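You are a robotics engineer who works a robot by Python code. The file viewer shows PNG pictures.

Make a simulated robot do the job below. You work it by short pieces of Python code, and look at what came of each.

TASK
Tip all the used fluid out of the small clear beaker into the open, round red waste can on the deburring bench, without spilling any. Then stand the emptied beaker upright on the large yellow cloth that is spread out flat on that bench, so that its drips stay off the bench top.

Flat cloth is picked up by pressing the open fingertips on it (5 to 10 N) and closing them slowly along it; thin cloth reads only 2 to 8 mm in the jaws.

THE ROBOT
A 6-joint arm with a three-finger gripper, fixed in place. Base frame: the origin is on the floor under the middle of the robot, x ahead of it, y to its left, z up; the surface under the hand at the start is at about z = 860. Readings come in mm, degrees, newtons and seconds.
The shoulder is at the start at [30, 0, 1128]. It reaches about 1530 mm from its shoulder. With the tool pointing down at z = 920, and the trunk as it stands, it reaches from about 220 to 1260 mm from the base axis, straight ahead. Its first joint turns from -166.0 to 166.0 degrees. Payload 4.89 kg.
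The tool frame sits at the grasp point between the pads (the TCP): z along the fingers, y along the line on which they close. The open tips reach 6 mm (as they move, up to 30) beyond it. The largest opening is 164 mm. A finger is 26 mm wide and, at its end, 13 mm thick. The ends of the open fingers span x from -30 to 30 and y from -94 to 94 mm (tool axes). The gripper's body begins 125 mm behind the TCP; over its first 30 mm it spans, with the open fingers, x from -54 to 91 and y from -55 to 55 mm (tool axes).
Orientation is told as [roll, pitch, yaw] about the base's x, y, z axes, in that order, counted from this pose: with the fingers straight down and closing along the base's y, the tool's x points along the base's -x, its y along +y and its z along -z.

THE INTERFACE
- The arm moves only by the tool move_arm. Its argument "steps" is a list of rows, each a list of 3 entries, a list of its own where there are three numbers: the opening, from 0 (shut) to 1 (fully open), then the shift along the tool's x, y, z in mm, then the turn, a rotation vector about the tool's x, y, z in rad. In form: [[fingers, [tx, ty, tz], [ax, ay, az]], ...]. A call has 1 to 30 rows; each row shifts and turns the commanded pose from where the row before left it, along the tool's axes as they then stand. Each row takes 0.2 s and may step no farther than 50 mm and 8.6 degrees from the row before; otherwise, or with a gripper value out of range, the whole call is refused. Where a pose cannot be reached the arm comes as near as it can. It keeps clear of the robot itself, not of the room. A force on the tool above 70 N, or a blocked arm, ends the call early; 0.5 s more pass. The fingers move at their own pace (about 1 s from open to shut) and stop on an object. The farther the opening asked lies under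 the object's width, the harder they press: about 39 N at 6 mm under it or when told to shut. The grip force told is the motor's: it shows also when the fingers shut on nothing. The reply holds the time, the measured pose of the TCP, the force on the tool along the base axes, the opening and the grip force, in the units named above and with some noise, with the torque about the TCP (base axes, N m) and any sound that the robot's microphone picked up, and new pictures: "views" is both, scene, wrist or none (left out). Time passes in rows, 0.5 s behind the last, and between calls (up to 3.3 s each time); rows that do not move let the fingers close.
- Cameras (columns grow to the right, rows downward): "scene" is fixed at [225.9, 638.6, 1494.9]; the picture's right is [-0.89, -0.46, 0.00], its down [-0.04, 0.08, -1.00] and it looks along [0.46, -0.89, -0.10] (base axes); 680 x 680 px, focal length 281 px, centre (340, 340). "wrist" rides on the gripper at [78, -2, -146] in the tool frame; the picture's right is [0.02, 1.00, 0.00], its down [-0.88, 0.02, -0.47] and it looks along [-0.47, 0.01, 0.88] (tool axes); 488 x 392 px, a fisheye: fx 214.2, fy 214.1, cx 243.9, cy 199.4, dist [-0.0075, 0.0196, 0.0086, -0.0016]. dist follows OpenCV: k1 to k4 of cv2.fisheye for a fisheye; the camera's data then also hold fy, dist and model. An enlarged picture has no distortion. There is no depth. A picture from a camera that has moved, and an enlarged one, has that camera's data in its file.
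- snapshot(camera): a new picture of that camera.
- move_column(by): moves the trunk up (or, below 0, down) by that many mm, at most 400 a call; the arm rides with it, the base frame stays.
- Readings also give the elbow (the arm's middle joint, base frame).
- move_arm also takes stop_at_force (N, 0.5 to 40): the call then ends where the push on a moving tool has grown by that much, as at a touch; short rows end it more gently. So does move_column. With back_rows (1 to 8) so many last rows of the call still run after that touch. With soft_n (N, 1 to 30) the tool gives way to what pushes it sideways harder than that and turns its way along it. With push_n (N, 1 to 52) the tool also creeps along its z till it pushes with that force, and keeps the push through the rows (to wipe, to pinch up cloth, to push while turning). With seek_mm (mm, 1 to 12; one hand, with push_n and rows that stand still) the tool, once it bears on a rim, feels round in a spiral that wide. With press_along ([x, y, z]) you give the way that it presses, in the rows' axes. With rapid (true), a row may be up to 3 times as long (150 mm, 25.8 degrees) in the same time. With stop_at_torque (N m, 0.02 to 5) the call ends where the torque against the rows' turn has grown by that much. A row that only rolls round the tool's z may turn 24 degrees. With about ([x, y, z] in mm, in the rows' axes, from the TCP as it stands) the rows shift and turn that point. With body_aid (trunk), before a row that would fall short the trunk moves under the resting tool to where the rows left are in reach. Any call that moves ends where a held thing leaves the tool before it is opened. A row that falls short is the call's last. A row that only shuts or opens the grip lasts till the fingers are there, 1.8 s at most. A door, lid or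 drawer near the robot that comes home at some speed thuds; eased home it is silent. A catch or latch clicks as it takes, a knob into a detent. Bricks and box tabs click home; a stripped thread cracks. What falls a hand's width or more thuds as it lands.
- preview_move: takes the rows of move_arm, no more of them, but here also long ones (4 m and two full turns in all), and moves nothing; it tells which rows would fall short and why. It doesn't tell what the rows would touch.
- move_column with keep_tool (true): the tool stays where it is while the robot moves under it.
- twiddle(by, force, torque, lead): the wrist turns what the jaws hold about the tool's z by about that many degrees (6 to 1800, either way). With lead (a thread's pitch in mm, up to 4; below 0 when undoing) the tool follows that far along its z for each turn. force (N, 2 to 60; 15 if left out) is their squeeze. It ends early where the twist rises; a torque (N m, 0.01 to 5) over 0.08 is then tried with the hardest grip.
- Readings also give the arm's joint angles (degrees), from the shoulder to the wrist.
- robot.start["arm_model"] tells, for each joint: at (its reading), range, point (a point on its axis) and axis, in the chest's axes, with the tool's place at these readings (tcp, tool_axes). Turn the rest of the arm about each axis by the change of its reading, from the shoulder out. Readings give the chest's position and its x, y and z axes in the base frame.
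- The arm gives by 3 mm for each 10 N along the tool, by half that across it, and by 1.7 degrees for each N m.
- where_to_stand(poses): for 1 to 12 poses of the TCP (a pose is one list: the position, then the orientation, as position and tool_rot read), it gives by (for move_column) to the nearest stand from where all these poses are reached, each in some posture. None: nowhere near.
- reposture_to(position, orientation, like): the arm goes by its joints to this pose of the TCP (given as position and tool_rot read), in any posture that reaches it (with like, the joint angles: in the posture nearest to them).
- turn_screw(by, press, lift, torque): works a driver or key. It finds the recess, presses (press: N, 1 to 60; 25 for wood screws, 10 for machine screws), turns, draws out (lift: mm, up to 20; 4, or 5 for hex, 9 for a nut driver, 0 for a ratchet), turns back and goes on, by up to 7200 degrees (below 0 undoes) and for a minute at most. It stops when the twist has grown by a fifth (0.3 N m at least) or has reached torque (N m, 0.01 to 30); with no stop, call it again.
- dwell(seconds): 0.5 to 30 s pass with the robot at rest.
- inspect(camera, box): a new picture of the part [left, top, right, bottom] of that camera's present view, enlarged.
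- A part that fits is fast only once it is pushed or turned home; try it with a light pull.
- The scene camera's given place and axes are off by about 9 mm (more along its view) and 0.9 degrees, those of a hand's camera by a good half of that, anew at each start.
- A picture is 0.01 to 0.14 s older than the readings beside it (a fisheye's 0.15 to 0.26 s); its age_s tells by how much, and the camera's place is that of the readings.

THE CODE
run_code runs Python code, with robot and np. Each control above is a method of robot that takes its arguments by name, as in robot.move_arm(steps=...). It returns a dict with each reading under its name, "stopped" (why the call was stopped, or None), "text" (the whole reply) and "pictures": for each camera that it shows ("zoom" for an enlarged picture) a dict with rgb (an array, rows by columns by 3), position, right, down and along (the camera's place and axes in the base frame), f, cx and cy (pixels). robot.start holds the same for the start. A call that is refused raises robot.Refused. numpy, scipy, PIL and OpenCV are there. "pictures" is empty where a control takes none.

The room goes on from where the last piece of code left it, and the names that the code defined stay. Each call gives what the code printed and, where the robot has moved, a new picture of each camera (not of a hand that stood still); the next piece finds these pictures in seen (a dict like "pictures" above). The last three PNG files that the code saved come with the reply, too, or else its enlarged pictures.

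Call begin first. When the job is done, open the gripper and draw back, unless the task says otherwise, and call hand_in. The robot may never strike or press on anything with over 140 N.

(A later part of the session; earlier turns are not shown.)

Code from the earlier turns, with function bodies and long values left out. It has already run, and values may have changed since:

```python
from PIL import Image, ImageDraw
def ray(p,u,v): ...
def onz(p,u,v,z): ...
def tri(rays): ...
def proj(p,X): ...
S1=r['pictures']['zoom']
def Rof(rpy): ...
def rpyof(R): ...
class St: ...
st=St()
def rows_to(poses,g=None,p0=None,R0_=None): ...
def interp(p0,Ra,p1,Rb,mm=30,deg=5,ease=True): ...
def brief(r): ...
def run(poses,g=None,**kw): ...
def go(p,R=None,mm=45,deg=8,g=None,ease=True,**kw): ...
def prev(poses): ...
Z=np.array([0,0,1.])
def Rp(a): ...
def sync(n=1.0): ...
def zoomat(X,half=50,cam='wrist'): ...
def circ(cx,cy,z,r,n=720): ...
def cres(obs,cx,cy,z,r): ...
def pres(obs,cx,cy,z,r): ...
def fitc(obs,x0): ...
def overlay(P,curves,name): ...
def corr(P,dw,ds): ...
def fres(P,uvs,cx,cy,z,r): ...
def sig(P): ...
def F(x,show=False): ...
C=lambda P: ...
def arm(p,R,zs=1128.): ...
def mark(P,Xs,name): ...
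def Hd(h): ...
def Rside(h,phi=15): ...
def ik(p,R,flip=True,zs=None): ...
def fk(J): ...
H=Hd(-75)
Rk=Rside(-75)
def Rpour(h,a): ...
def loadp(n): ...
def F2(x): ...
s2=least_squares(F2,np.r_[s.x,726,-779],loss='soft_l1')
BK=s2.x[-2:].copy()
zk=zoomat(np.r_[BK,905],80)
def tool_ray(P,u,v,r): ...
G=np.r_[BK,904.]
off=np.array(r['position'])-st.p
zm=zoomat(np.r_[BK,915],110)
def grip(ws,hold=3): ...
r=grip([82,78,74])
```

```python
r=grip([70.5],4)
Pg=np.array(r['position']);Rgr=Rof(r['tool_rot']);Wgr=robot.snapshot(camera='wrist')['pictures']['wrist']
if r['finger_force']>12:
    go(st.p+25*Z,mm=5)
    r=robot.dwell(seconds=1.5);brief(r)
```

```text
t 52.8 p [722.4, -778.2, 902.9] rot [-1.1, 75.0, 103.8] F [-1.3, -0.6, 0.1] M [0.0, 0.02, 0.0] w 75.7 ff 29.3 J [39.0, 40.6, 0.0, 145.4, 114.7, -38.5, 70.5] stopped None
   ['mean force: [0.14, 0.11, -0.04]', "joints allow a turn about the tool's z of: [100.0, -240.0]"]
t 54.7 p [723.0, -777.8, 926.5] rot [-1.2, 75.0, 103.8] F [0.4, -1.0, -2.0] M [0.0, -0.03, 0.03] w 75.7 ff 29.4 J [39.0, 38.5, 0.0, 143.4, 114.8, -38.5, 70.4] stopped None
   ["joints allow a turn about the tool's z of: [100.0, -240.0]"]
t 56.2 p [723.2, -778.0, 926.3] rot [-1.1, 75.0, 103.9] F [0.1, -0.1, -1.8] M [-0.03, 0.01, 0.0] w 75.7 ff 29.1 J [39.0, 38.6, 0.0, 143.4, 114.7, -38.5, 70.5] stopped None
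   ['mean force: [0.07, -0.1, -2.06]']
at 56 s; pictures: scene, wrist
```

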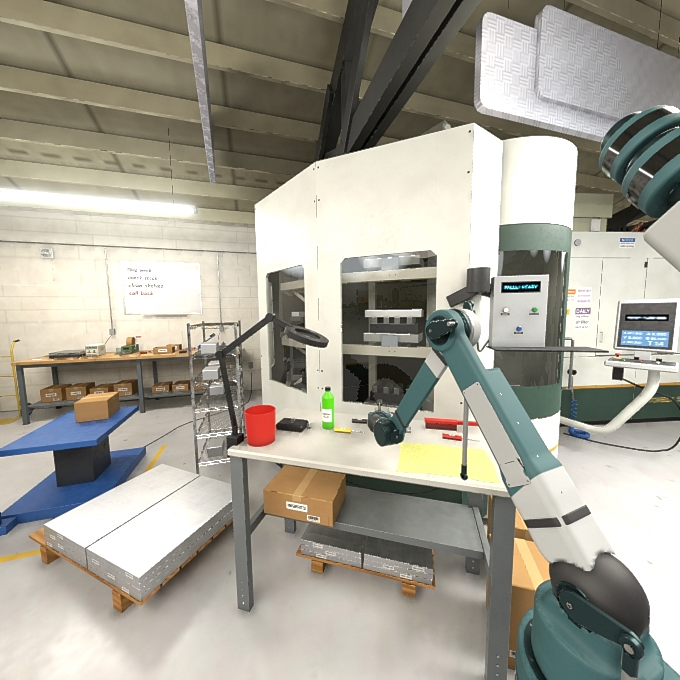

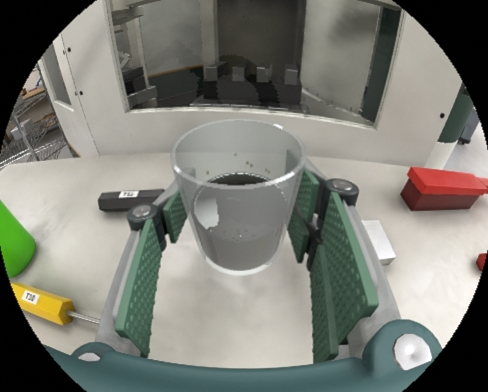

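```python
CAN=s2.x[18:20].copy();CZ=s2.x[20];TZ=s2.x[16]
def box(x,y,z,n=6): return np.array(np.meshgrid(np.linspace(*x,n),np.linspace(*y,n),np.linspace(*z,2*n))).reshape(3,-1).T
Bc=Rgr.T@(np.r_[BK,TZ]-Pg);Bu=Rgr.T@Z;print('beaker base in tool',Bc,Bu)
bk=np.concatenate([(circ(*BK,TZ+h,37+h/30,36)-Pg)@Rgr for h in np.linspace(0,91,10)])
hand=np.concatenate([box((-15,15),(-58,-38),(-40,28)),box((-17,17),(-66,-36),(-125,-30)),box((-33,33),(38,58),(-40,28)),box((-35,35),(36,66),(-125,-30)),box((-54,54),(-62,62),(-215,-125)),box((50,102),(-20,20),(-175,-128))])
LIPt=Rk.T@(46*Z+40*Hd(15)-3*H)
def can_clear(p,R):
    X=p+np.concatenate([bk,hand])@R.T;rr=np.hypot(*(X[:,:2]-CAN).T)
    return np.hypot(np.maximum(rr-76,0),np.maximum(X[:,2]-CZ,0)).min()
ringc=np.array([931,-377,1397.]);e1=np.array([-0.92,-0.19,-0.33]);e1/=np.linalg.norm(e1);e2=np.cross(Z,e1);e2/=np.linalg.norm(e2)
tt=np.linspace(0,6.28,40)[:,None]
lamp=np.concatenate([ringc+108*(np.cos(tt)*e1+np.sin(tt)*e2),np.linspace([1315,-297,898],[1381,-286,1300],30),np.linspace([1381,-286,1300],[1100,-342,1477],20)])
bott=np.linspace([995,-664,870],[995,-664,1075],15)
def obst_clear(p,R):
    J=ik(p,R);_,w,e=fk(J);u=Hd(-J[0]);X=p+np.concatenate([bk,hand])@R.T
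    caps=np.concatenate([np.linspace(e,w-100*u,25),np.linspace(w-100*u,w,5),np.linspace(w,p-200*R[:,2],5)])
    dl=lambda O,ro:min(np.linalg.norm(X[:,None]-O,axis=2).min()-ro,np.linalg.norm(caps[:,None]-O,axis=2).min()-ro-70)
    return round(dl(lamp,20)),round(dl(bott,38))
HP=-40
def pourpose(a,back=0):
    R=Rpour(HP,a);lip=np.r_[CAN,0]-5*Hd(HP+90)-(5+back)*Hd(HP)
    lip[2]=CZ+np.interp(a,[0,20,40,50,60,70,80,90,105,130],[125,111,88,76,65,55,47,42,36,30])
    return lip-R@LIPt,R
for a_ in [0,10,20,30,40,50,60,70,80,90,100,110,120,130]:
    q=pourpose(a_);print(a_,q[0],round(can_clear(*q)),obst_clear(*q),ik(*q))
way=[(np.array([722,-740,1020.]),Rk),(np.array([790,-540,1100.]),Rside(-68)),(np.array([980,-430,1105.]),Rside(-52)),pourpose(0)]
p0,R0c=st.p,st.R
for q in way:
    print([obst_clear(*x)+(round(can_clear(*x)),) for x in interp(p0,R0c,*q,mm=60,ease=False)]);p0,R0c=q
prev(way+[pourpose(a_) for a_ in (30,60,90,130)])
```

```text
beaker base in tool [-43.54  -0.47   8.54] [ 0.97 -0.   -0.26]
0 [1187.8  -404.96 1099.54] 35 (110, 224) [ 13.23  40.01   0.   118.14 120.75 -30.41  62.84]
10 [1183.06 -410.61 1100.19] 29 (119, 213) [ 12.92  40.27   0.   117.99 117.98 -32.91  55.62]
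20 [1179.24 -415.16 1102.  ] 27 (124, 203) [ 12.55  40.62   0.   117.91 114.9  -35.28  48.6 ]
30 [1176.46 -418.47 1100.21] 22 (131, 198) [ 12.14  41.29   0.   118.26 111.61 -37.49  41.68]
40 [1174.81 -420.44 1099.02] 20 (136, 197) [ 11.7   42.05   0.   118.69 108.16 -39.5   34.81]
50 [1174.33 -421.01 1097.62] 19 (134, 200) [ 11.25  42.94   0.   119.25 104.61 -41.28  27.94]
60 [1175.05 -420.15 1097.19] 15 (132, 207) [ 10.8   43.87   0.   119.82 100.98 -42.79  21.04]
70 [1176.93 -417.91 1097.4 ] 12 (130, 218) [ 10.37  44.83   0.   120.43  97.32 -44.    14.09]
80 [1179.93 -414.34 1098.95] 12 (128, 227) [  9.96  45.76   0.   120.98  93.65 -44.88   7.08]
90 [1183.94 -409.55 1102.54] 16 (126, 234) [  9.59  46.58   0.   121.42  90.   -45.41  -0.  ]
100 [1188.86 -403.7  1105.92] 14 (121, 236) [  9.27  47.39   0.   121.9   86.39 -45.56  -7.14]
110 [1194.52 -396.95 1108.66] 14 (110, 241) [  9.01  48.17   0.   122.42  82.85 -45.34 -14.33]
120 [1200.76 -389.51 1110.59] 15 (98, 249) [  8.82  48.9    0.   122.99  79.41 -44.74 -21.58]
130 [1207.39 -381.61 1110.75] 16 (87, 260) [  8.69  49.61   0.   123.65  76.08 -43.76 -28.88]
[(280, 185, 442), (238, 180, 437)]
[(211, 157, 412), (187, 137, 385), (150, 132, 355), (120, 147, 328)]
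[(102, 140, 277), (97, 137, 223), (96, 141, 172), (106, 145, 124)]
[(127, 145, 83), (128, 161, 48), (132, 190, 36), (110, 224, 35)]
every row is in reach
at 56 s; pictures: scene, wrist
```

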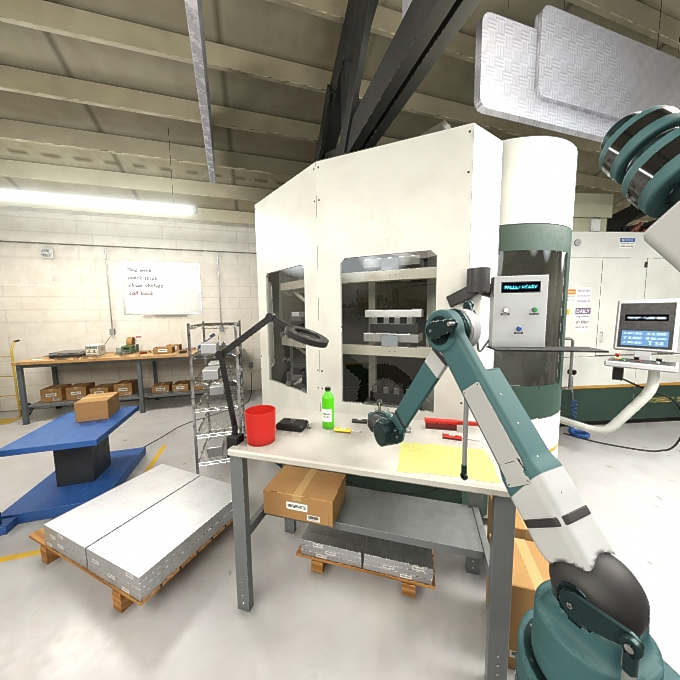

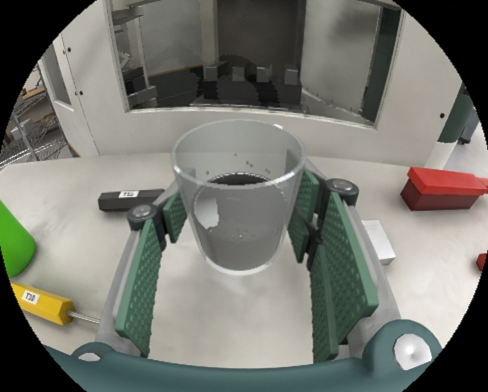

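```python
for q in way[:3]:
    ps=interp(st.p,st.R,*q,mm=13,deg=2);print(len(ps))
    r=run(ps)
    if r['stopped']: break
r=robot.dwell(seconds=1);brief(r)
P=robot.snapshot(camera='wrist')['pictures']['wrist']
zn=zoomat(np.r_[CAN,980],110)
overlay(C(zn),[circ(*CAN,CZ,75.5,120),circ(*CAN,TZ,69,120)],'o1.png')
zs6=robot.inspect(camera='scene',box=[215,305,375,465])['pictures']['zoom']
overlay(C(zs6),[circ(*CAN,CZ,75.5,60)],'o2.png')
```

```text
13
t 59.3 p [723.0, -740.2, 1019.6] rot [-1.4, 75.2, 103.6] F [0.8, -0.3, -2.4] M [0.07, 0.0, -0.05] w 75.7 ff 29.1 J [36.8, 30.0, 0.0, 136.5, 113.3, -40.5, 72.3] stopped None
   ["joints allow a turn about the tool's z of: [100.0, -240.0]"]
28
t 65.1 p [789.1, -541.4, 1100.8] rot [-0.4, 75.1, 111.6] F [0.0, -0.1, -2.7] M [0.01, -0.02, 0.0] w 75.7 ff 28.7 J [22.8, 19.5, 0.0, 131.4, 110.7, -47.0, 75.7] stopped None
   ["joints allow a turn about the tool's z of: [90.0, -240.0]"]
27
t 70.9 p [980.1, -430.9, 1105.9] rot [-0.1, 75.0, 127.8] F [0.0, 0.9, -2.1] M [-0.04, -0.01, -0.02] w 75.7 ff 29.3 J [14.8, 26.4, 0.0, 126.9, 113.8, -39.9, 71.4] stopped None
   ["joints allow a turn about the tool's z of: [100.0, -240.0]"]
t 71.9 p [980.0, -430.8, 1106.1] rot [-0.1, 75.0, 127.8] F [0.1, -0.3, -2.1] M [-0.01, -0.04, -0.01] w 75.7 ff 29.6 J [14.8, 26.4, 0.0, 126.9, 113.8, -39.9, 71.3] stopped None
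   ['mean force: [-0.02, -0.26, -1.68]']
at 72 s; pictures: scene, wrist, o1.png, o2.png
```

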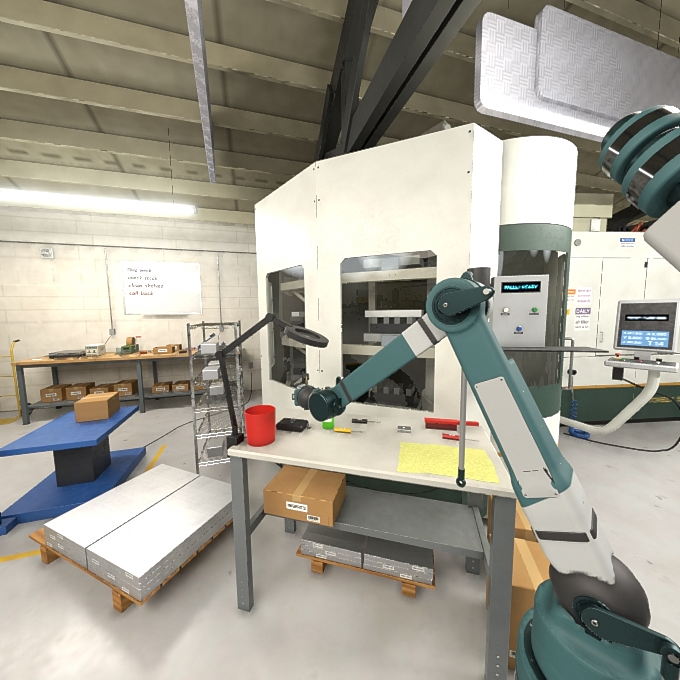

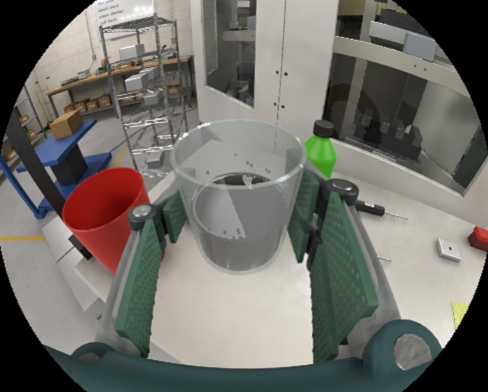

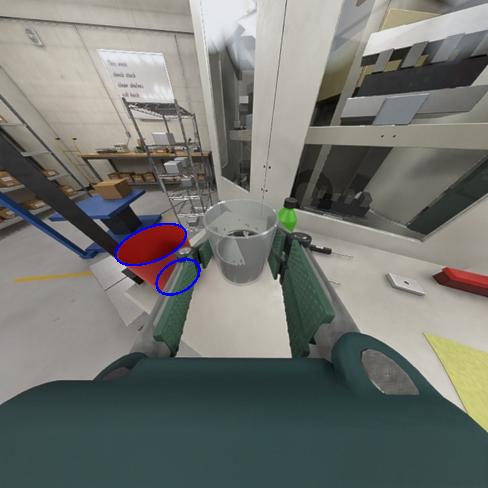

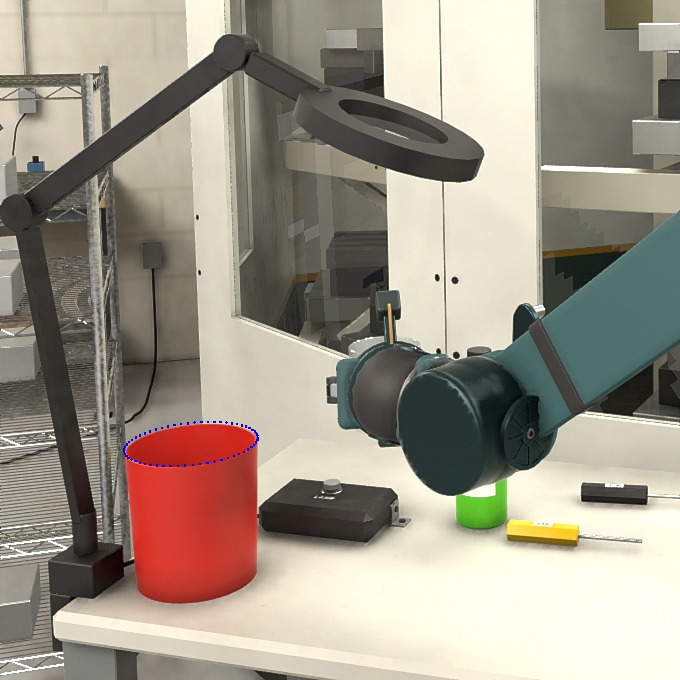

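```python
ps=interp(st.p,st.R,*pourpose(0),mm=12,deg=2);print(len(ps))
r=run(ps)
r=robot.dwell(seconds=2);brief(r)
def look(tag=''):
    global zw,zsx
    zw=robot.inspect(camera='wrist',box=[94,70,394,370])['pictures']['zoom']
    overlay(C(zw),[circ(*CAN,CZ,75.5,120)],'o1.png')
    zsx=robot.inspect(camera='scene',box=[220,350,330,460])['pictures']['zoom']
    overlay(C(zsx),[circ(*CAN,CZ,75.5,60)],'o2.png')
look()
```

```text
28
t 78.0 p [1188.9, -405.2, 1103.0] rot [-0.2, 75.0, 140.0] F [0.3, 0.3, -0.9] M [-0.02, -0.01, -0.06] w 75.7 ff 28.6 J [13.3, 39.9, 0.0, 117.9, 121.0, -30.1, 62.6] stopped None
   ["joints allow a turn about the tool's z of: [110.0, -230.0]"]
t 80.0 p [1189.0, -405.5, 1102.5] rot [-0.2, 75.0, 139.9] F [0.6, 0.6, -1.5] M [-0.02, -0.04, -0.02] w 75.7 ff 29.2 J [13.3, 40.0, 0.0, 117.9, 120.9, -30.2, 62.7] stopped None
   ['mean force: [0.16, -0.02, -1.96]']
at 80 s; pictures: scene, wrist, o1.png, o2.png
```

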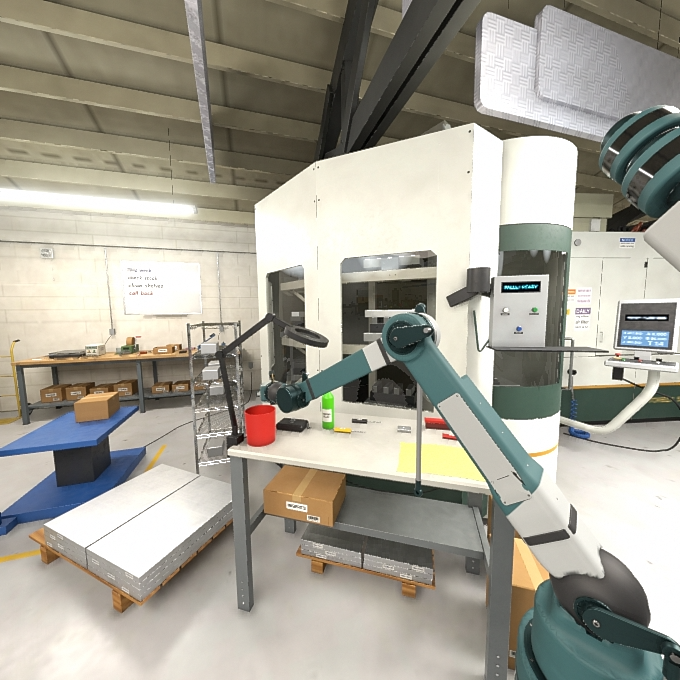

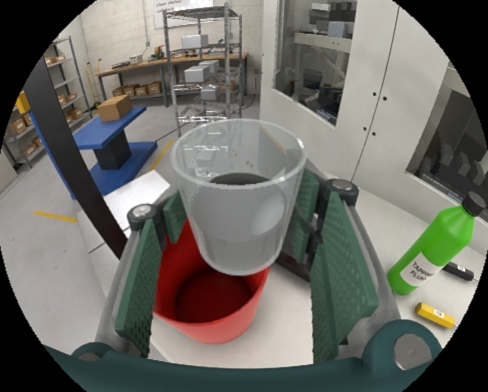

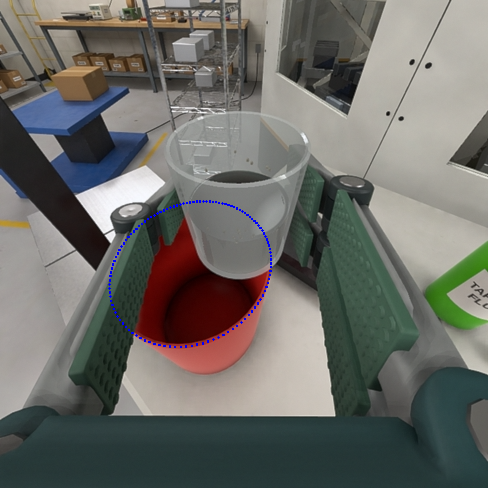

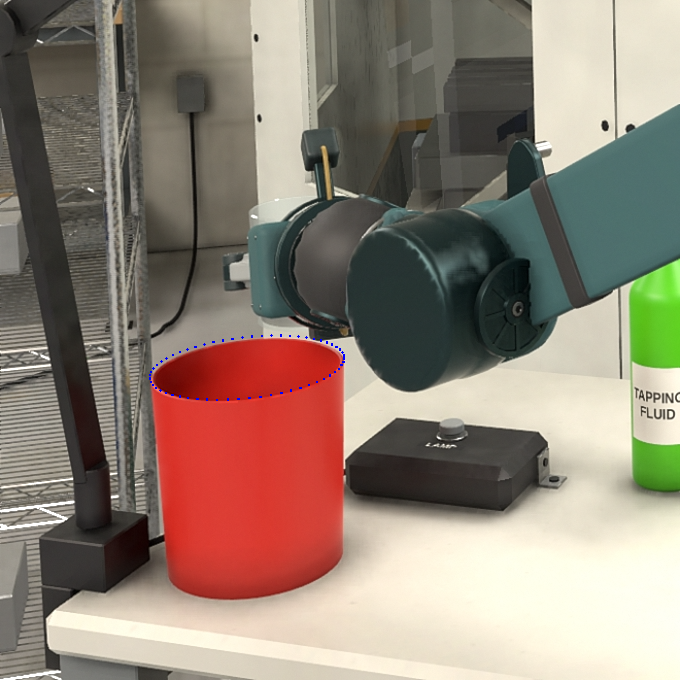

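```python
A=38*(1-np.cos(np.pi*np.arange(1,21)/20))/2
r=run([pourpose(a_) for a_ in A])
r=robot.dwell(seconds=1);brief(r)
look()
print('lip',np.array(r['position'])+Rof(r['tool_rot'])@LIPt,CAN)
```

```text
t 84.2 p [1173.6, -420.0, 1100.3] rot [71.5, 49.7, -153.6] F [0.2, -0.2, -2.5] M [0.01, 0.03, 0.02] w 75.7 ff 28.7 J [11.8, 41.8, 0.0, 118.4, 109.0, -39.1, 36.2] stopped None
   ["joints allow a turn about the tool's z of: [130.0, -210.0]"]
t 85.2 p [1173.8, -420.1, 1099.8] rot [71.5, 49.7, -153.6] F [-0.3, -0.5, -2.4] M [0.03, 0.0, 0.01] w 75.7 ff 29.2 J [11.8, 41.8, 0.0, 118.4, 108.9, -39.1, 36.3] stopped None
   ['mean force: [0.28, -0.06, -1.76]']
lip [1209.91 -372.33 1111.6 ] [1218.26 -371.77]
at 85 s; pictures: scene, wrist, o1.png, o2.png
```

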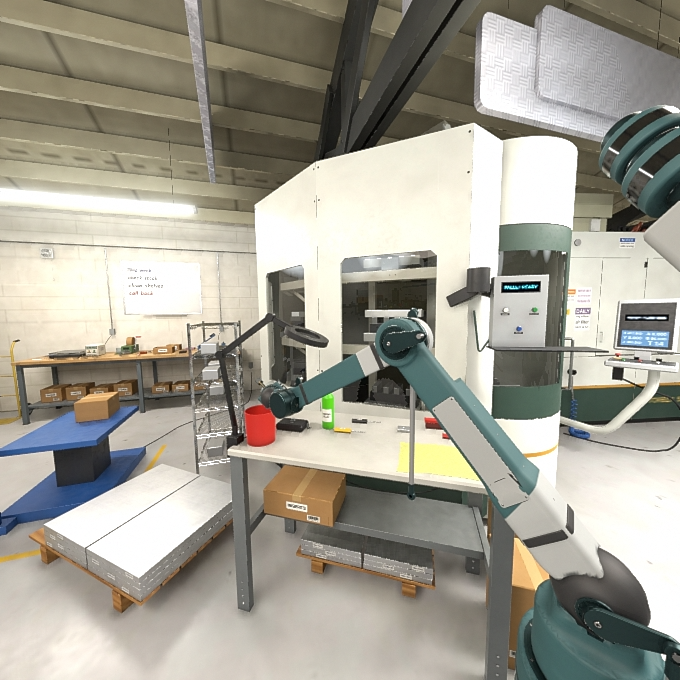

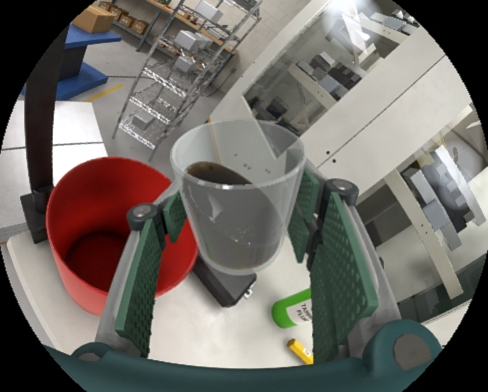

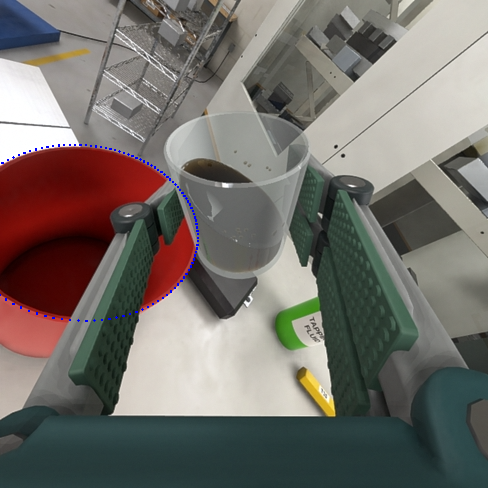

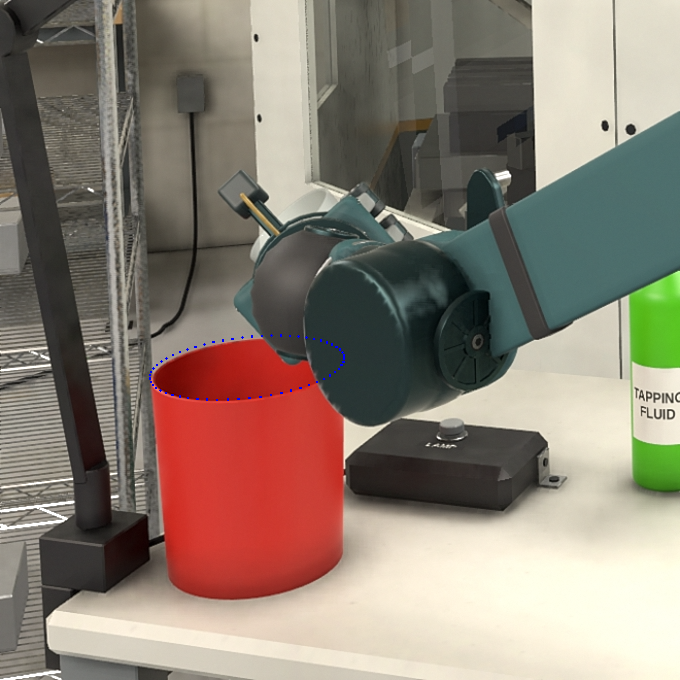

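```python
A=38+np.cumsum([0.7,1.4]+[1.9]*28);print(A[-1])
r=run([pourpose(a_) for a_ in A])
Wp=robot.snapshot(camera='wrist')['pictures']['wrist'];Image.fromarray(Wp['rgb']).resize((976,784),Image.BICUBIC).save('o0.png')
look()
```

```text
93.29999999999998
t 91.6 p [1186.9, -409.9, 1106.4] rot [90.8, -3.2, -145.2] F [-0.2, 0.5, -0.9] M [-0.02, -0.01, -0.06] w 75.7 ff 22.8 J [9.5, 46.9, 0.0, 121.2, 88.9, -45.7, -2.4] stopped None
   ["joints allow a turn about the tool's z of: [170.0, -170.0]"]
at 92 s; pictures: scene, wrist, o0.png, o1.png, o2.png
```

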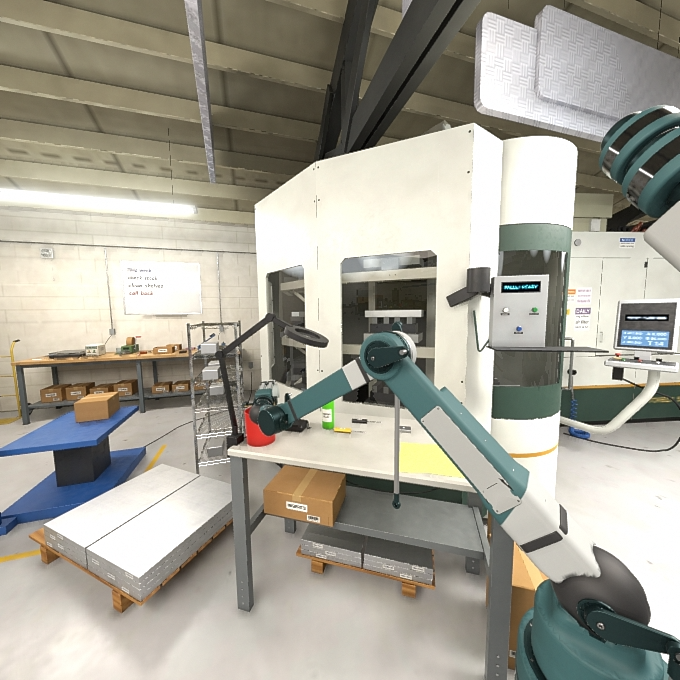

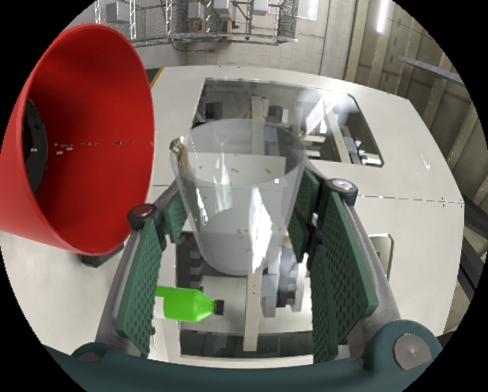

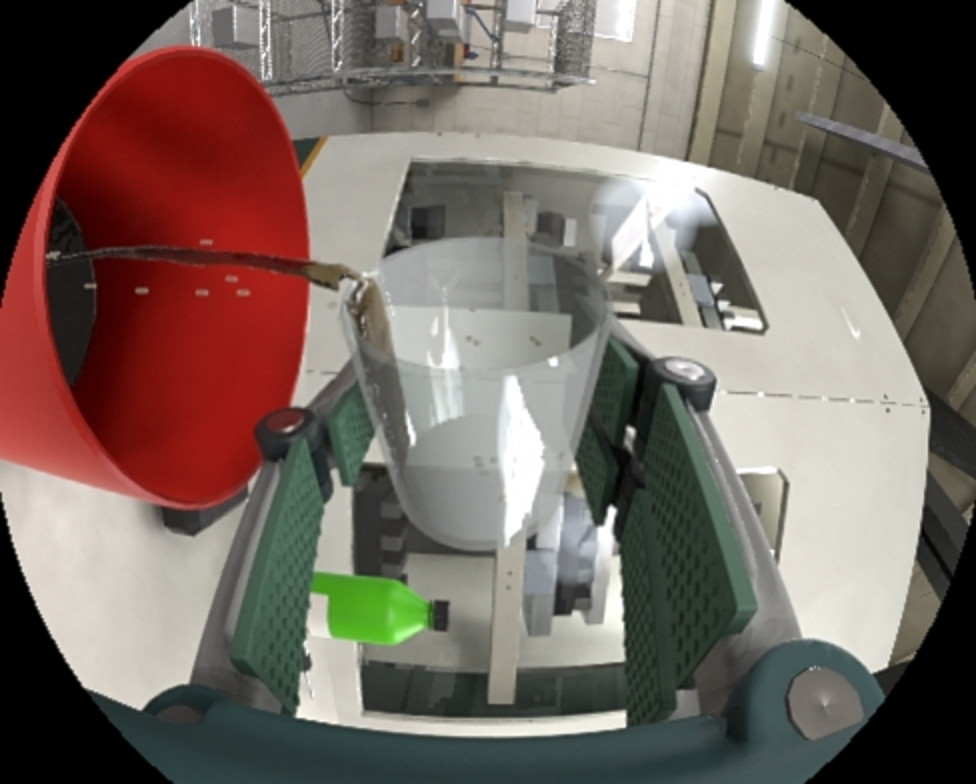

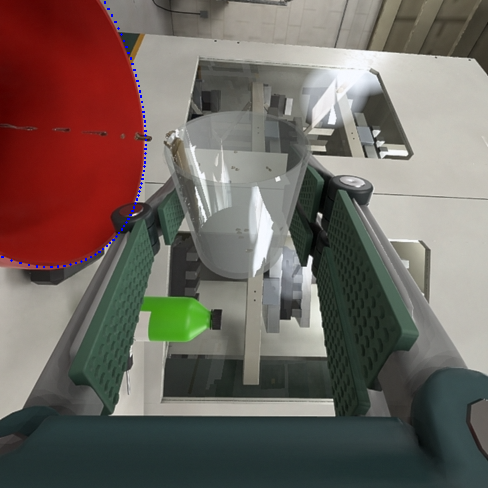

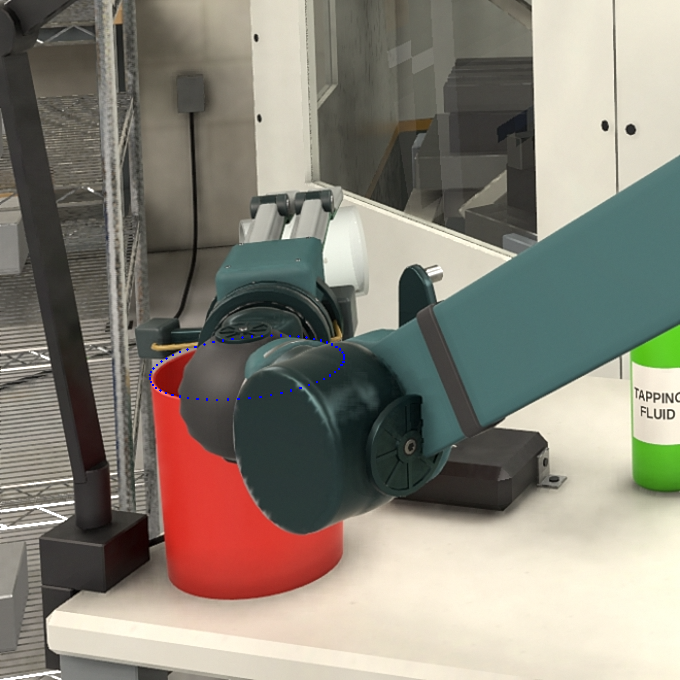

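```python
A=93.3+(122-93.3)*(1-np.cos(np.pi*np.arange(1,19)/18))/2
r=run([pourpose(a_) for a_ in A])
r=robot.dwell(seconds=10);brief(r)
z1=robot.inspect(camera='wrist',box=[100,80,320,300])['pictures']['zoom']
```

```text
t 99.6 p [1203.2, -388.3, 1112.4] rot [99.1, -31.0, -147.5] F [0.6, -0.6, -1.1] M [-0.01, 0.02, 0.02] w 75.7 ff 22.5 J [8.8, 49.0, 0.0, 122.9, 78.8, -44.6, -23.2] stopped None
   ["joints allow a turn about the tool's z of: [190.0, -150.0]"]
t 109.6 p [1203.2, -388.4, 1112.4] rot [99.1, -31.0, -147.5] F [0.1, -0.3, -0.6] M [0.0, -0.02, 0.01] w 75.7 ff 22.0 J [8.8, 49.0, 0.0, 122.9, 78.8, -44.5, -23.2] stopped None
   ['mean force: [-0.15, 0.04, -0.56]']
at 110 s; pictures: scene, wrist, 118_zoom.png
```

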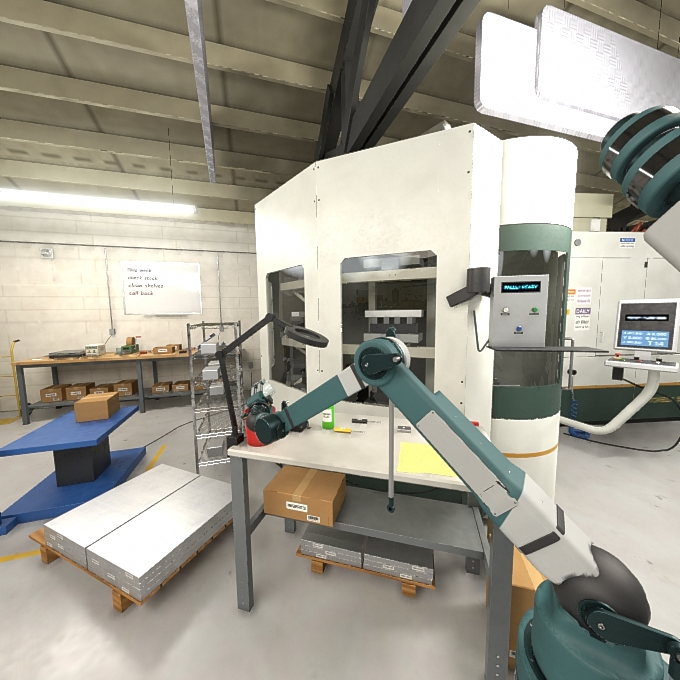

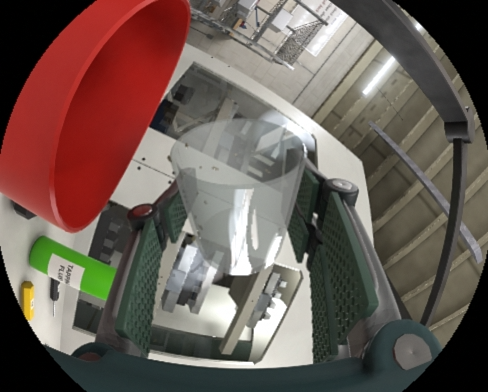

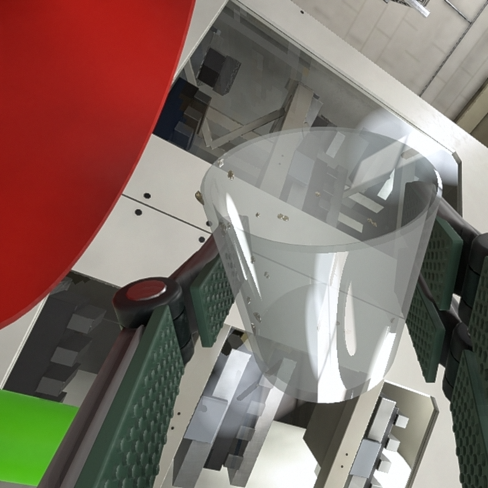

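```python
r=robot.dwell(seconds=5);brief(r)
A=122*(1+np.cos(np.pi*np.arange(1,31)/30))/2
r=run([pourpose(a_) for a_ in A])
r=robot.dwell(seconds=3);brief(r)
look()
```

```text
t 114.6 p [1203.2, -388.4, 1112.5] rot [99.1, -31.0, -147.5] F [0.2, 1.8, -1.6] M [0.01, -0.03, 0.02] w 75.7 ff 22.3 J [8.8, 49.0, 0.0, 122.9, 78.8, -44.5, -23.2] stopped None
   ['mean force: [0.05, -0.01, -0.49]']
t 121.0 p [1189.5, -407.5, 1101.4] rot [0.4, 75.1, 140.5] F [-0.6, -0.5, -0.3] M [0.01, -0.01, 0.02] w 75.7 ff 22.3 J [13.3, 40.1, 0.0, 117.9, 120.9, -30.3, 62.6] stopped None
   ["joints allow a turn about the tool's z of: [110.0, -230.0]"]
t 124.0 p [1189.4, -407.5, 1101.3] rot [0.4, 75.1, 140.6] F [-0.4, 0.7, -0.4] M [0.02, -0.01, -0.03] w 75.3 ff 21.9 J [13.3, 40.1, 0.0, 117.9, 120.8, -30.3, 62.6] stopped None
   ['mean force: [0.07, 0.1, -0.66]']
at 124 s; pictures: scene, wrist, o1.png, o2.png
```

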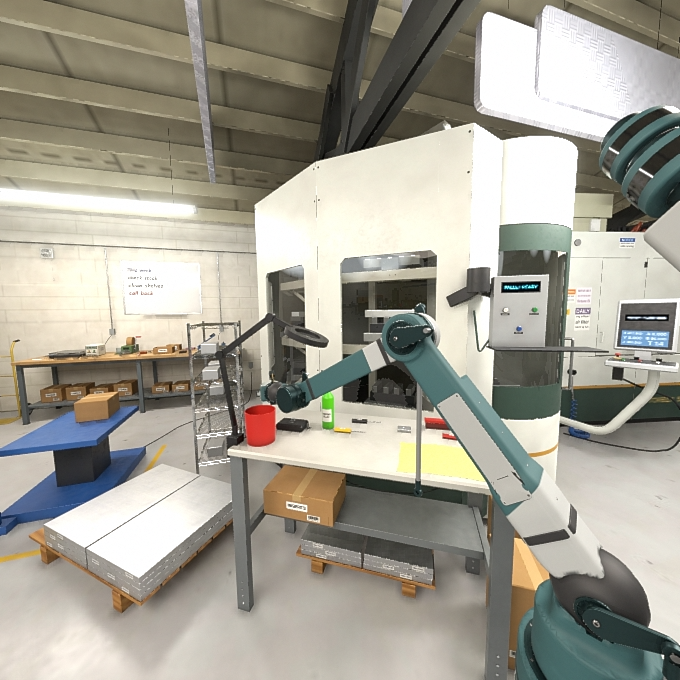

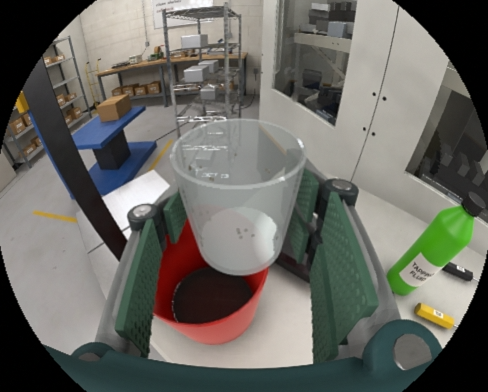

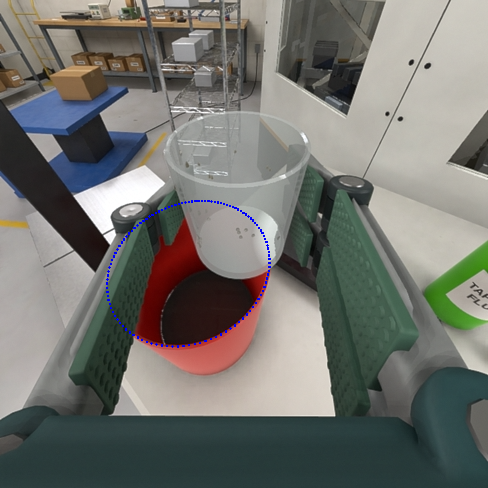

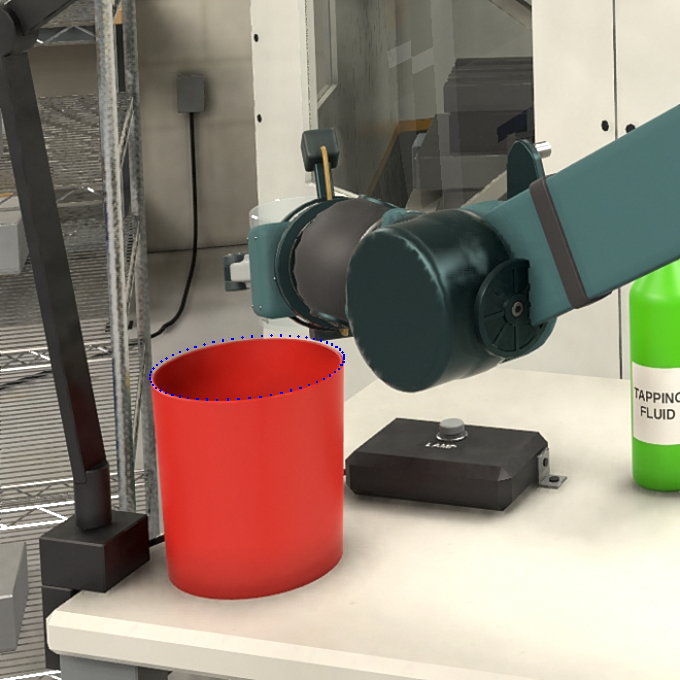

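```python
CL=np.array([378.,-584.]);HC=-110
way2=[way[2],(np.array([700,-520,1080.]),Rside(-78)),(np.r_[CL,985],Rside(HC))]
p0,R0c=st.p,st.R
for q in way2:
    xs=interp(p0,R0c,*q,mm=60,ease=False);print([obst_clear(*x)+(round(can_clear(*x)),) for x in xs],ik(*q));p0,R0c=q
print(ik(np.r_[CL,900],Rside(HC)),ik(np.r_[CL,910]-100*Hd(HC),Rside(HC)))
r=prev(way2+[(np.r_[CL,898],Rside(HC)),(np.r_[CL,910]-100*Hd(HC),Rside(HC))])
if 'every row' in r['text']:
    for q in way2:
        ps=interp(st.p,st.R,*q,mm=18,deg=2.5);print(len(ps))
        r=run(ps)
        if r['stopped']: break
    r=robot.dwell(seconds=1);brief(r)
    zs7=robot.inspect(camera='scene',box=[370,370,520,520])['pictures']['zoom']
```

```text
[(132, 190, 36), (128, 161, 48), (127, 145, 83), (106, 145, 124)] [ 14.77  26.35   0.   127.06 113.89 -39.73  71.19]
[(101, 150, 166), (106, 158, 212), (113, 169, 260), (128, 178, 309), (150, 197, 354), (176, 226, 399)] [ 21.42  16.92   0.   135.56 107.8  -57.86  80.31]
[(210, 263, 441), (245, 304, 478), (274, 347, 513), (304, 391, 541), (328, 431, 570), (352, 470, 600), (377, 502, 631)] [ 35.18  18.26   0.   151.63 105.52 -75.35  85.98]
[ 35.18  28.77   0.   162.95 105.52 -75.35  85.98] [ 24.65  26.77   0.   162.83 105.05 -85.51  88.79]
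every row is in reach
19
t 128.1 p [979.1, -430.3, 1106.8] rot [0.3, 75.3, 128.4] F [-0.4, 0.6, -0.5] M [0.01, 0.0, 0.0] w 75.3 ff 22.3 J [14.8, 26.3, 0.0, 127.0, 113.6, -39.7, 71.3] stopped None
   ["joints allow a turn about the tool's z of: [100.0, -240.0]"]
26
t 133.8 p [699.0, -521.7, 1082.2] rot [-0.3, 75.1, 101.9] F [-1.0, -0.5, -1.5] M [-0.03, 0.03, 0.04] w 75.3 ff 21.6 J [21.5, 16.8, 0.0, 135.5, 107.7, -57.7, 80.4] stopped None
   ["joints allow a turn about the tool's z of: [90.0, -250.0]"]
30
t 140.2 p [378.0, -586.4, 985.1] rot [-0.1, 75.0, 69.8] F [0.1, -0.9, -1.1] M [0.01, 0.01, 0.01] w 75.3 ff 22.5 J [35.3, 18.2, 0.0, 151.4, 105.6, -75.2, 86.0] stopped None
   ["joints allow a turn about the tool's z of: [80.0, -250.0]"]
t 141.2 p [378.0, -586.3, 985.2] rot [-0.1, 75.0, 69.8] F [0.0, -0.4, -1.1] M [0.0, 0.0, 0.01] w 75.3 ff 22.4 J [35.3, 18.2, 0.0, 151.4, 105.5, -75.2, 86.0] stopped None
   ['mean force: [0.14, -0.31, -0.86]']
at 141 s; pictures: scene, wrist, 131_zoom.png
```

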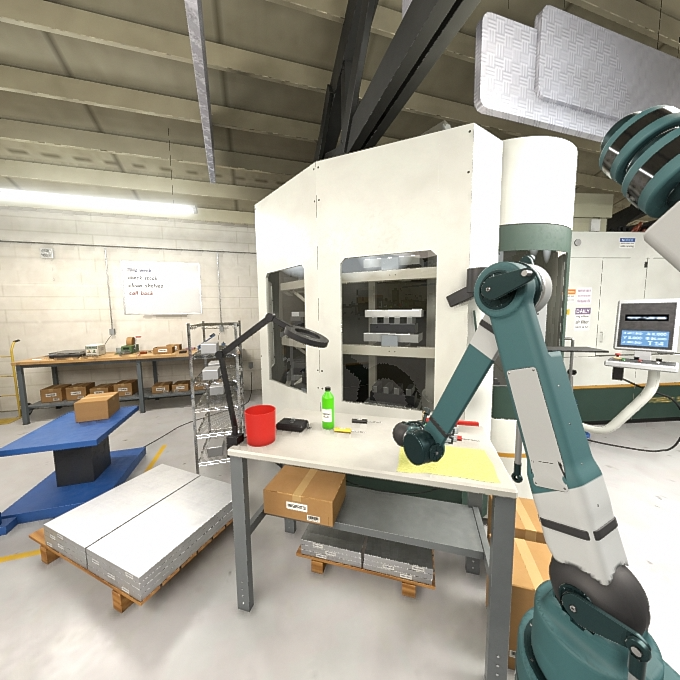

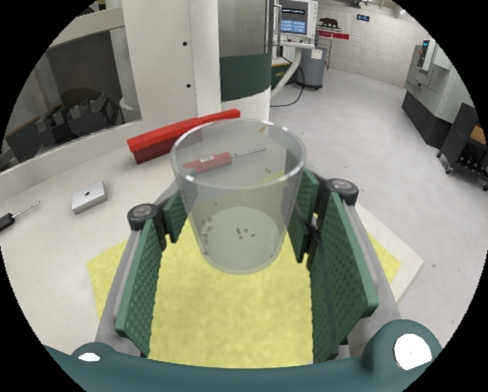

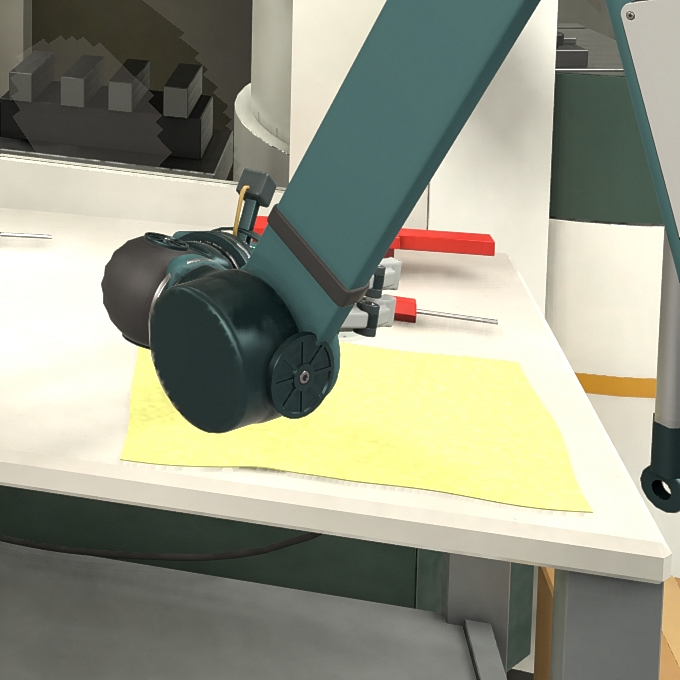

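```python
r=go(np.r_[CL,918],mm=8,stop_at_force=5)
if not r['stopped']:
    r=go(np.r_[CL,898],mm=1.0,ease=False,stop_at_force=2.5)
r=robot.dwell(seconds=1.5);brief(r)
```

```text
t 144.7 p [377.3, -586.2, 917.0] rot [-0.1, 75.1, 69.8] F [0.5, -0.6, -0.6] M [-0.02, 0.02, 0.02] w 75.3 ff 22.0 J [35.4, 26.5, 0.0, 160.6, 105.4, -75.1, 86.0] stopped None
   ["joints allow a turn about the tool's z of: [80.0, -250.0]"]
!!! stopped/short stopped in row 16: the force on the tool changed by as much as was asked; the commanded pose now lies on the row's line, as far along as the tool got 5.989156868875673
t 148.3 p [378.7, -585.7, 903.7] rot [-0.2, 75.0, 69.7] F [0.5, 0.1, 1.1] M [0.03, -0.03, 0.01] w 75.3 ff 21.9 J [35.3, 28.2, 0.0, 162.3, 105.6, -75.2, 86.0] stopped stopped in row 16: the force on the tool changed by as much as was asked; the commanded pose now lies on the row's line, as far along as the tool got
   ["joints allow a turn about the tool's z of: [80.0, -250.0]", "stopped in row 16: the force on the tool changed by as much as was asked; the commanded pose now lies on the row's line, as far along as the tool got"]
t 149.9 p [378.7, -585.7, 903.8] rot [-0.2, 75.0, 69.7] F [0.7, -0.5, -0.5] M [0.04, -0.02, 0.0] w 75.3 ff 21.7 J [35.3, 28.2, 0.0, 162.3, 105.6, -75.2, 86.0] stopped None
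   ['mean force: [-0.23, 0.01, 0.32]']
at 150 s; pictures: scene, wrist
```

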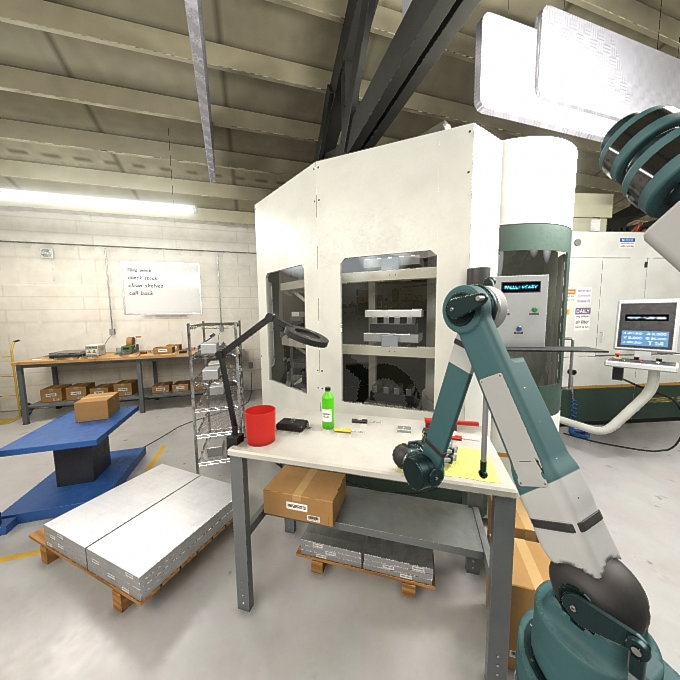

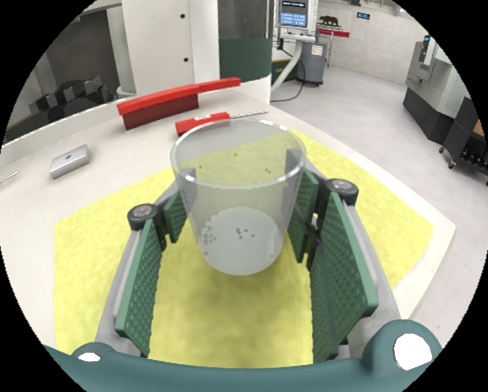

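```python
r=grip([75,79,85,93,103,115,125],3)
if r['gripper_width']>115:
    r=go(st.p-95*Hd(HC)+25*Z,mm=8,stop_at_force=5)
    if not r['stopped']:
        r=go(st.p+110*Z,mm=20,g=1.0)
r=robot.dwell(seconds=2);brief(r)
zo=zoomat(np.r_[CL,890],75)
```

```text
t 152.2 p [379.1, -585.1, 905.4] rot [-0.6, 74.8, 69.6] F [0.1, -0.1, 0.6] M [-0.01, 0.04, -0.02] w 124.8 ff 0.0 J [35.2, 28.2, 0.0, 162.3, 105.6, -75.2, 86.1] stopped None
   ['mean force: [0.02, 0.1, -0.02]', "joints allow a turn about the tool's z of: [80.0, -250.0]"]
t 157.3 p [411.4, -498.8, 929.1] rot [-0.6, 74.8, 69.6] F [-0.1, 0.0, -0.9] M [-0.03, 0.05, -0.04] w 124.8 ff 0.0 J [25.4, 24.2, 0.0, 160.0, 105.1, -84.7, 88.7] stopped None
   ["joints allow a turn about the tool's z of: [80.0, -260.0]"]
t 159.3 p [411.3, -497.7, 1039.3] rot [-0.4, 74.7, 69.6] F [0.0, 0.2, 0.0] M [-0.02, 0.02, 0.02] w 163.7 ff 0.0 J [25.4, 10.9, 0.0, 144.4, 105.4, -84.8, 88.7] stopped None
   ["joints allow a turn about the tool's z of: [80.0, -260.0]"]
t 161.3 p [411.2, -497.6, 1039.0] rot [-0.5, 74.9, 69.6] F [0.3, -0.4, 0.4] M [0.0, -0.02, 0.03] w 163.7 ff 0.0 J [25.4, 11.1, 0.0, 144.6, 105.1, -84.8, 88.7] stopped None
   ['mean force: [0.0, 0.05, 0.04]']
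at 161 s; pictures: scene, wrist, 142_zoom.png
```

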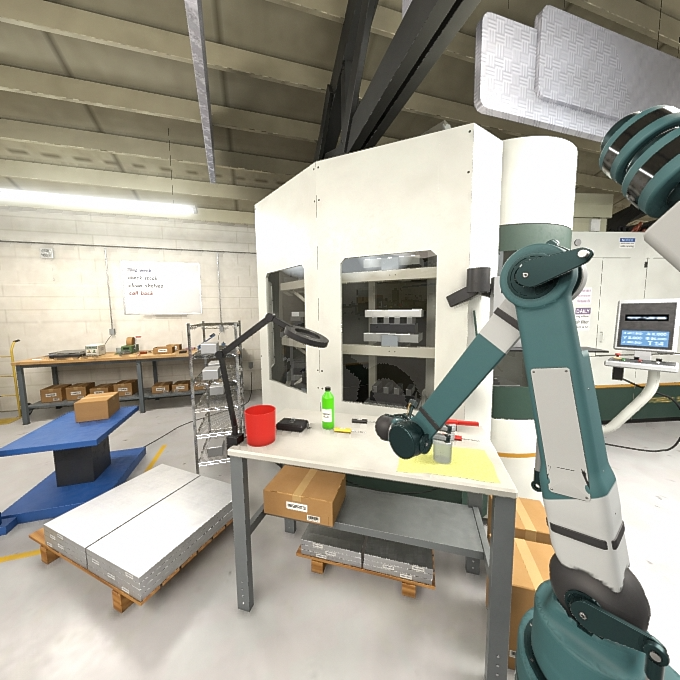

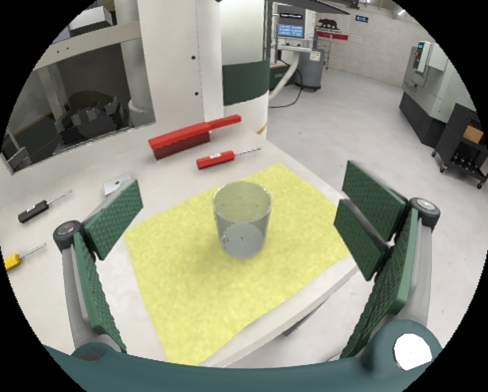

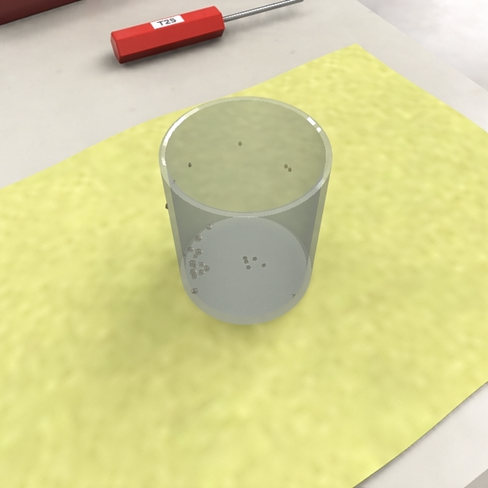

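```python
q=(np.array([450,-540,1190.]),Rside(-100));print(ik(*q))
r=prev([q])
if 'every row' in r['text']: go(*q,mm=20,deg=3)
r=robot.dwell(seconds=2);brief(r)
E=robot.inspect(camera='scene',box=[220,300,520,520])['pictures']['zoom']
im=np.concatenate([S1['rgb'][270:560],E['rgb'][270:560]],0);Image.fromarray(im).resize((1360,1160),Image.BICUBIC).save('cmp.png')
```

```text
[ 28.72  -1.73   0.   124.01 105.8  -71.94  84.99]
every row is in reach
t 164.2 p [450.0, -541.3, 1190.7] rot [0.1, 74.8, 80.1] F [0.1, 0.1, 0.1] M [0.02, 0.02, -0.01] w 163.7 ff 0.2 J [28.8, -1.7, 0.0, 123.7, 106.1, -71.9, 84.9] stopped None
   ["joints allow a turn about the tool's z of: [80.0, -250.0]"]
t 166.2 p [449.9, -541.1, 1190.6] rot [0.1, 74.9, 79.9] F [0.7, 0.3, -1.1] M [0.02, 0.0, 0.0] w 163.7 ff 0.2 J [28.8, -1.7, 0.0, 123.9, 105.9, -71.9, 84.9] stopped None
   ['mean force: [-0.13, -0.03, -0.03]']
at 166 s; pictures: scene, wrist, cmp.png
```

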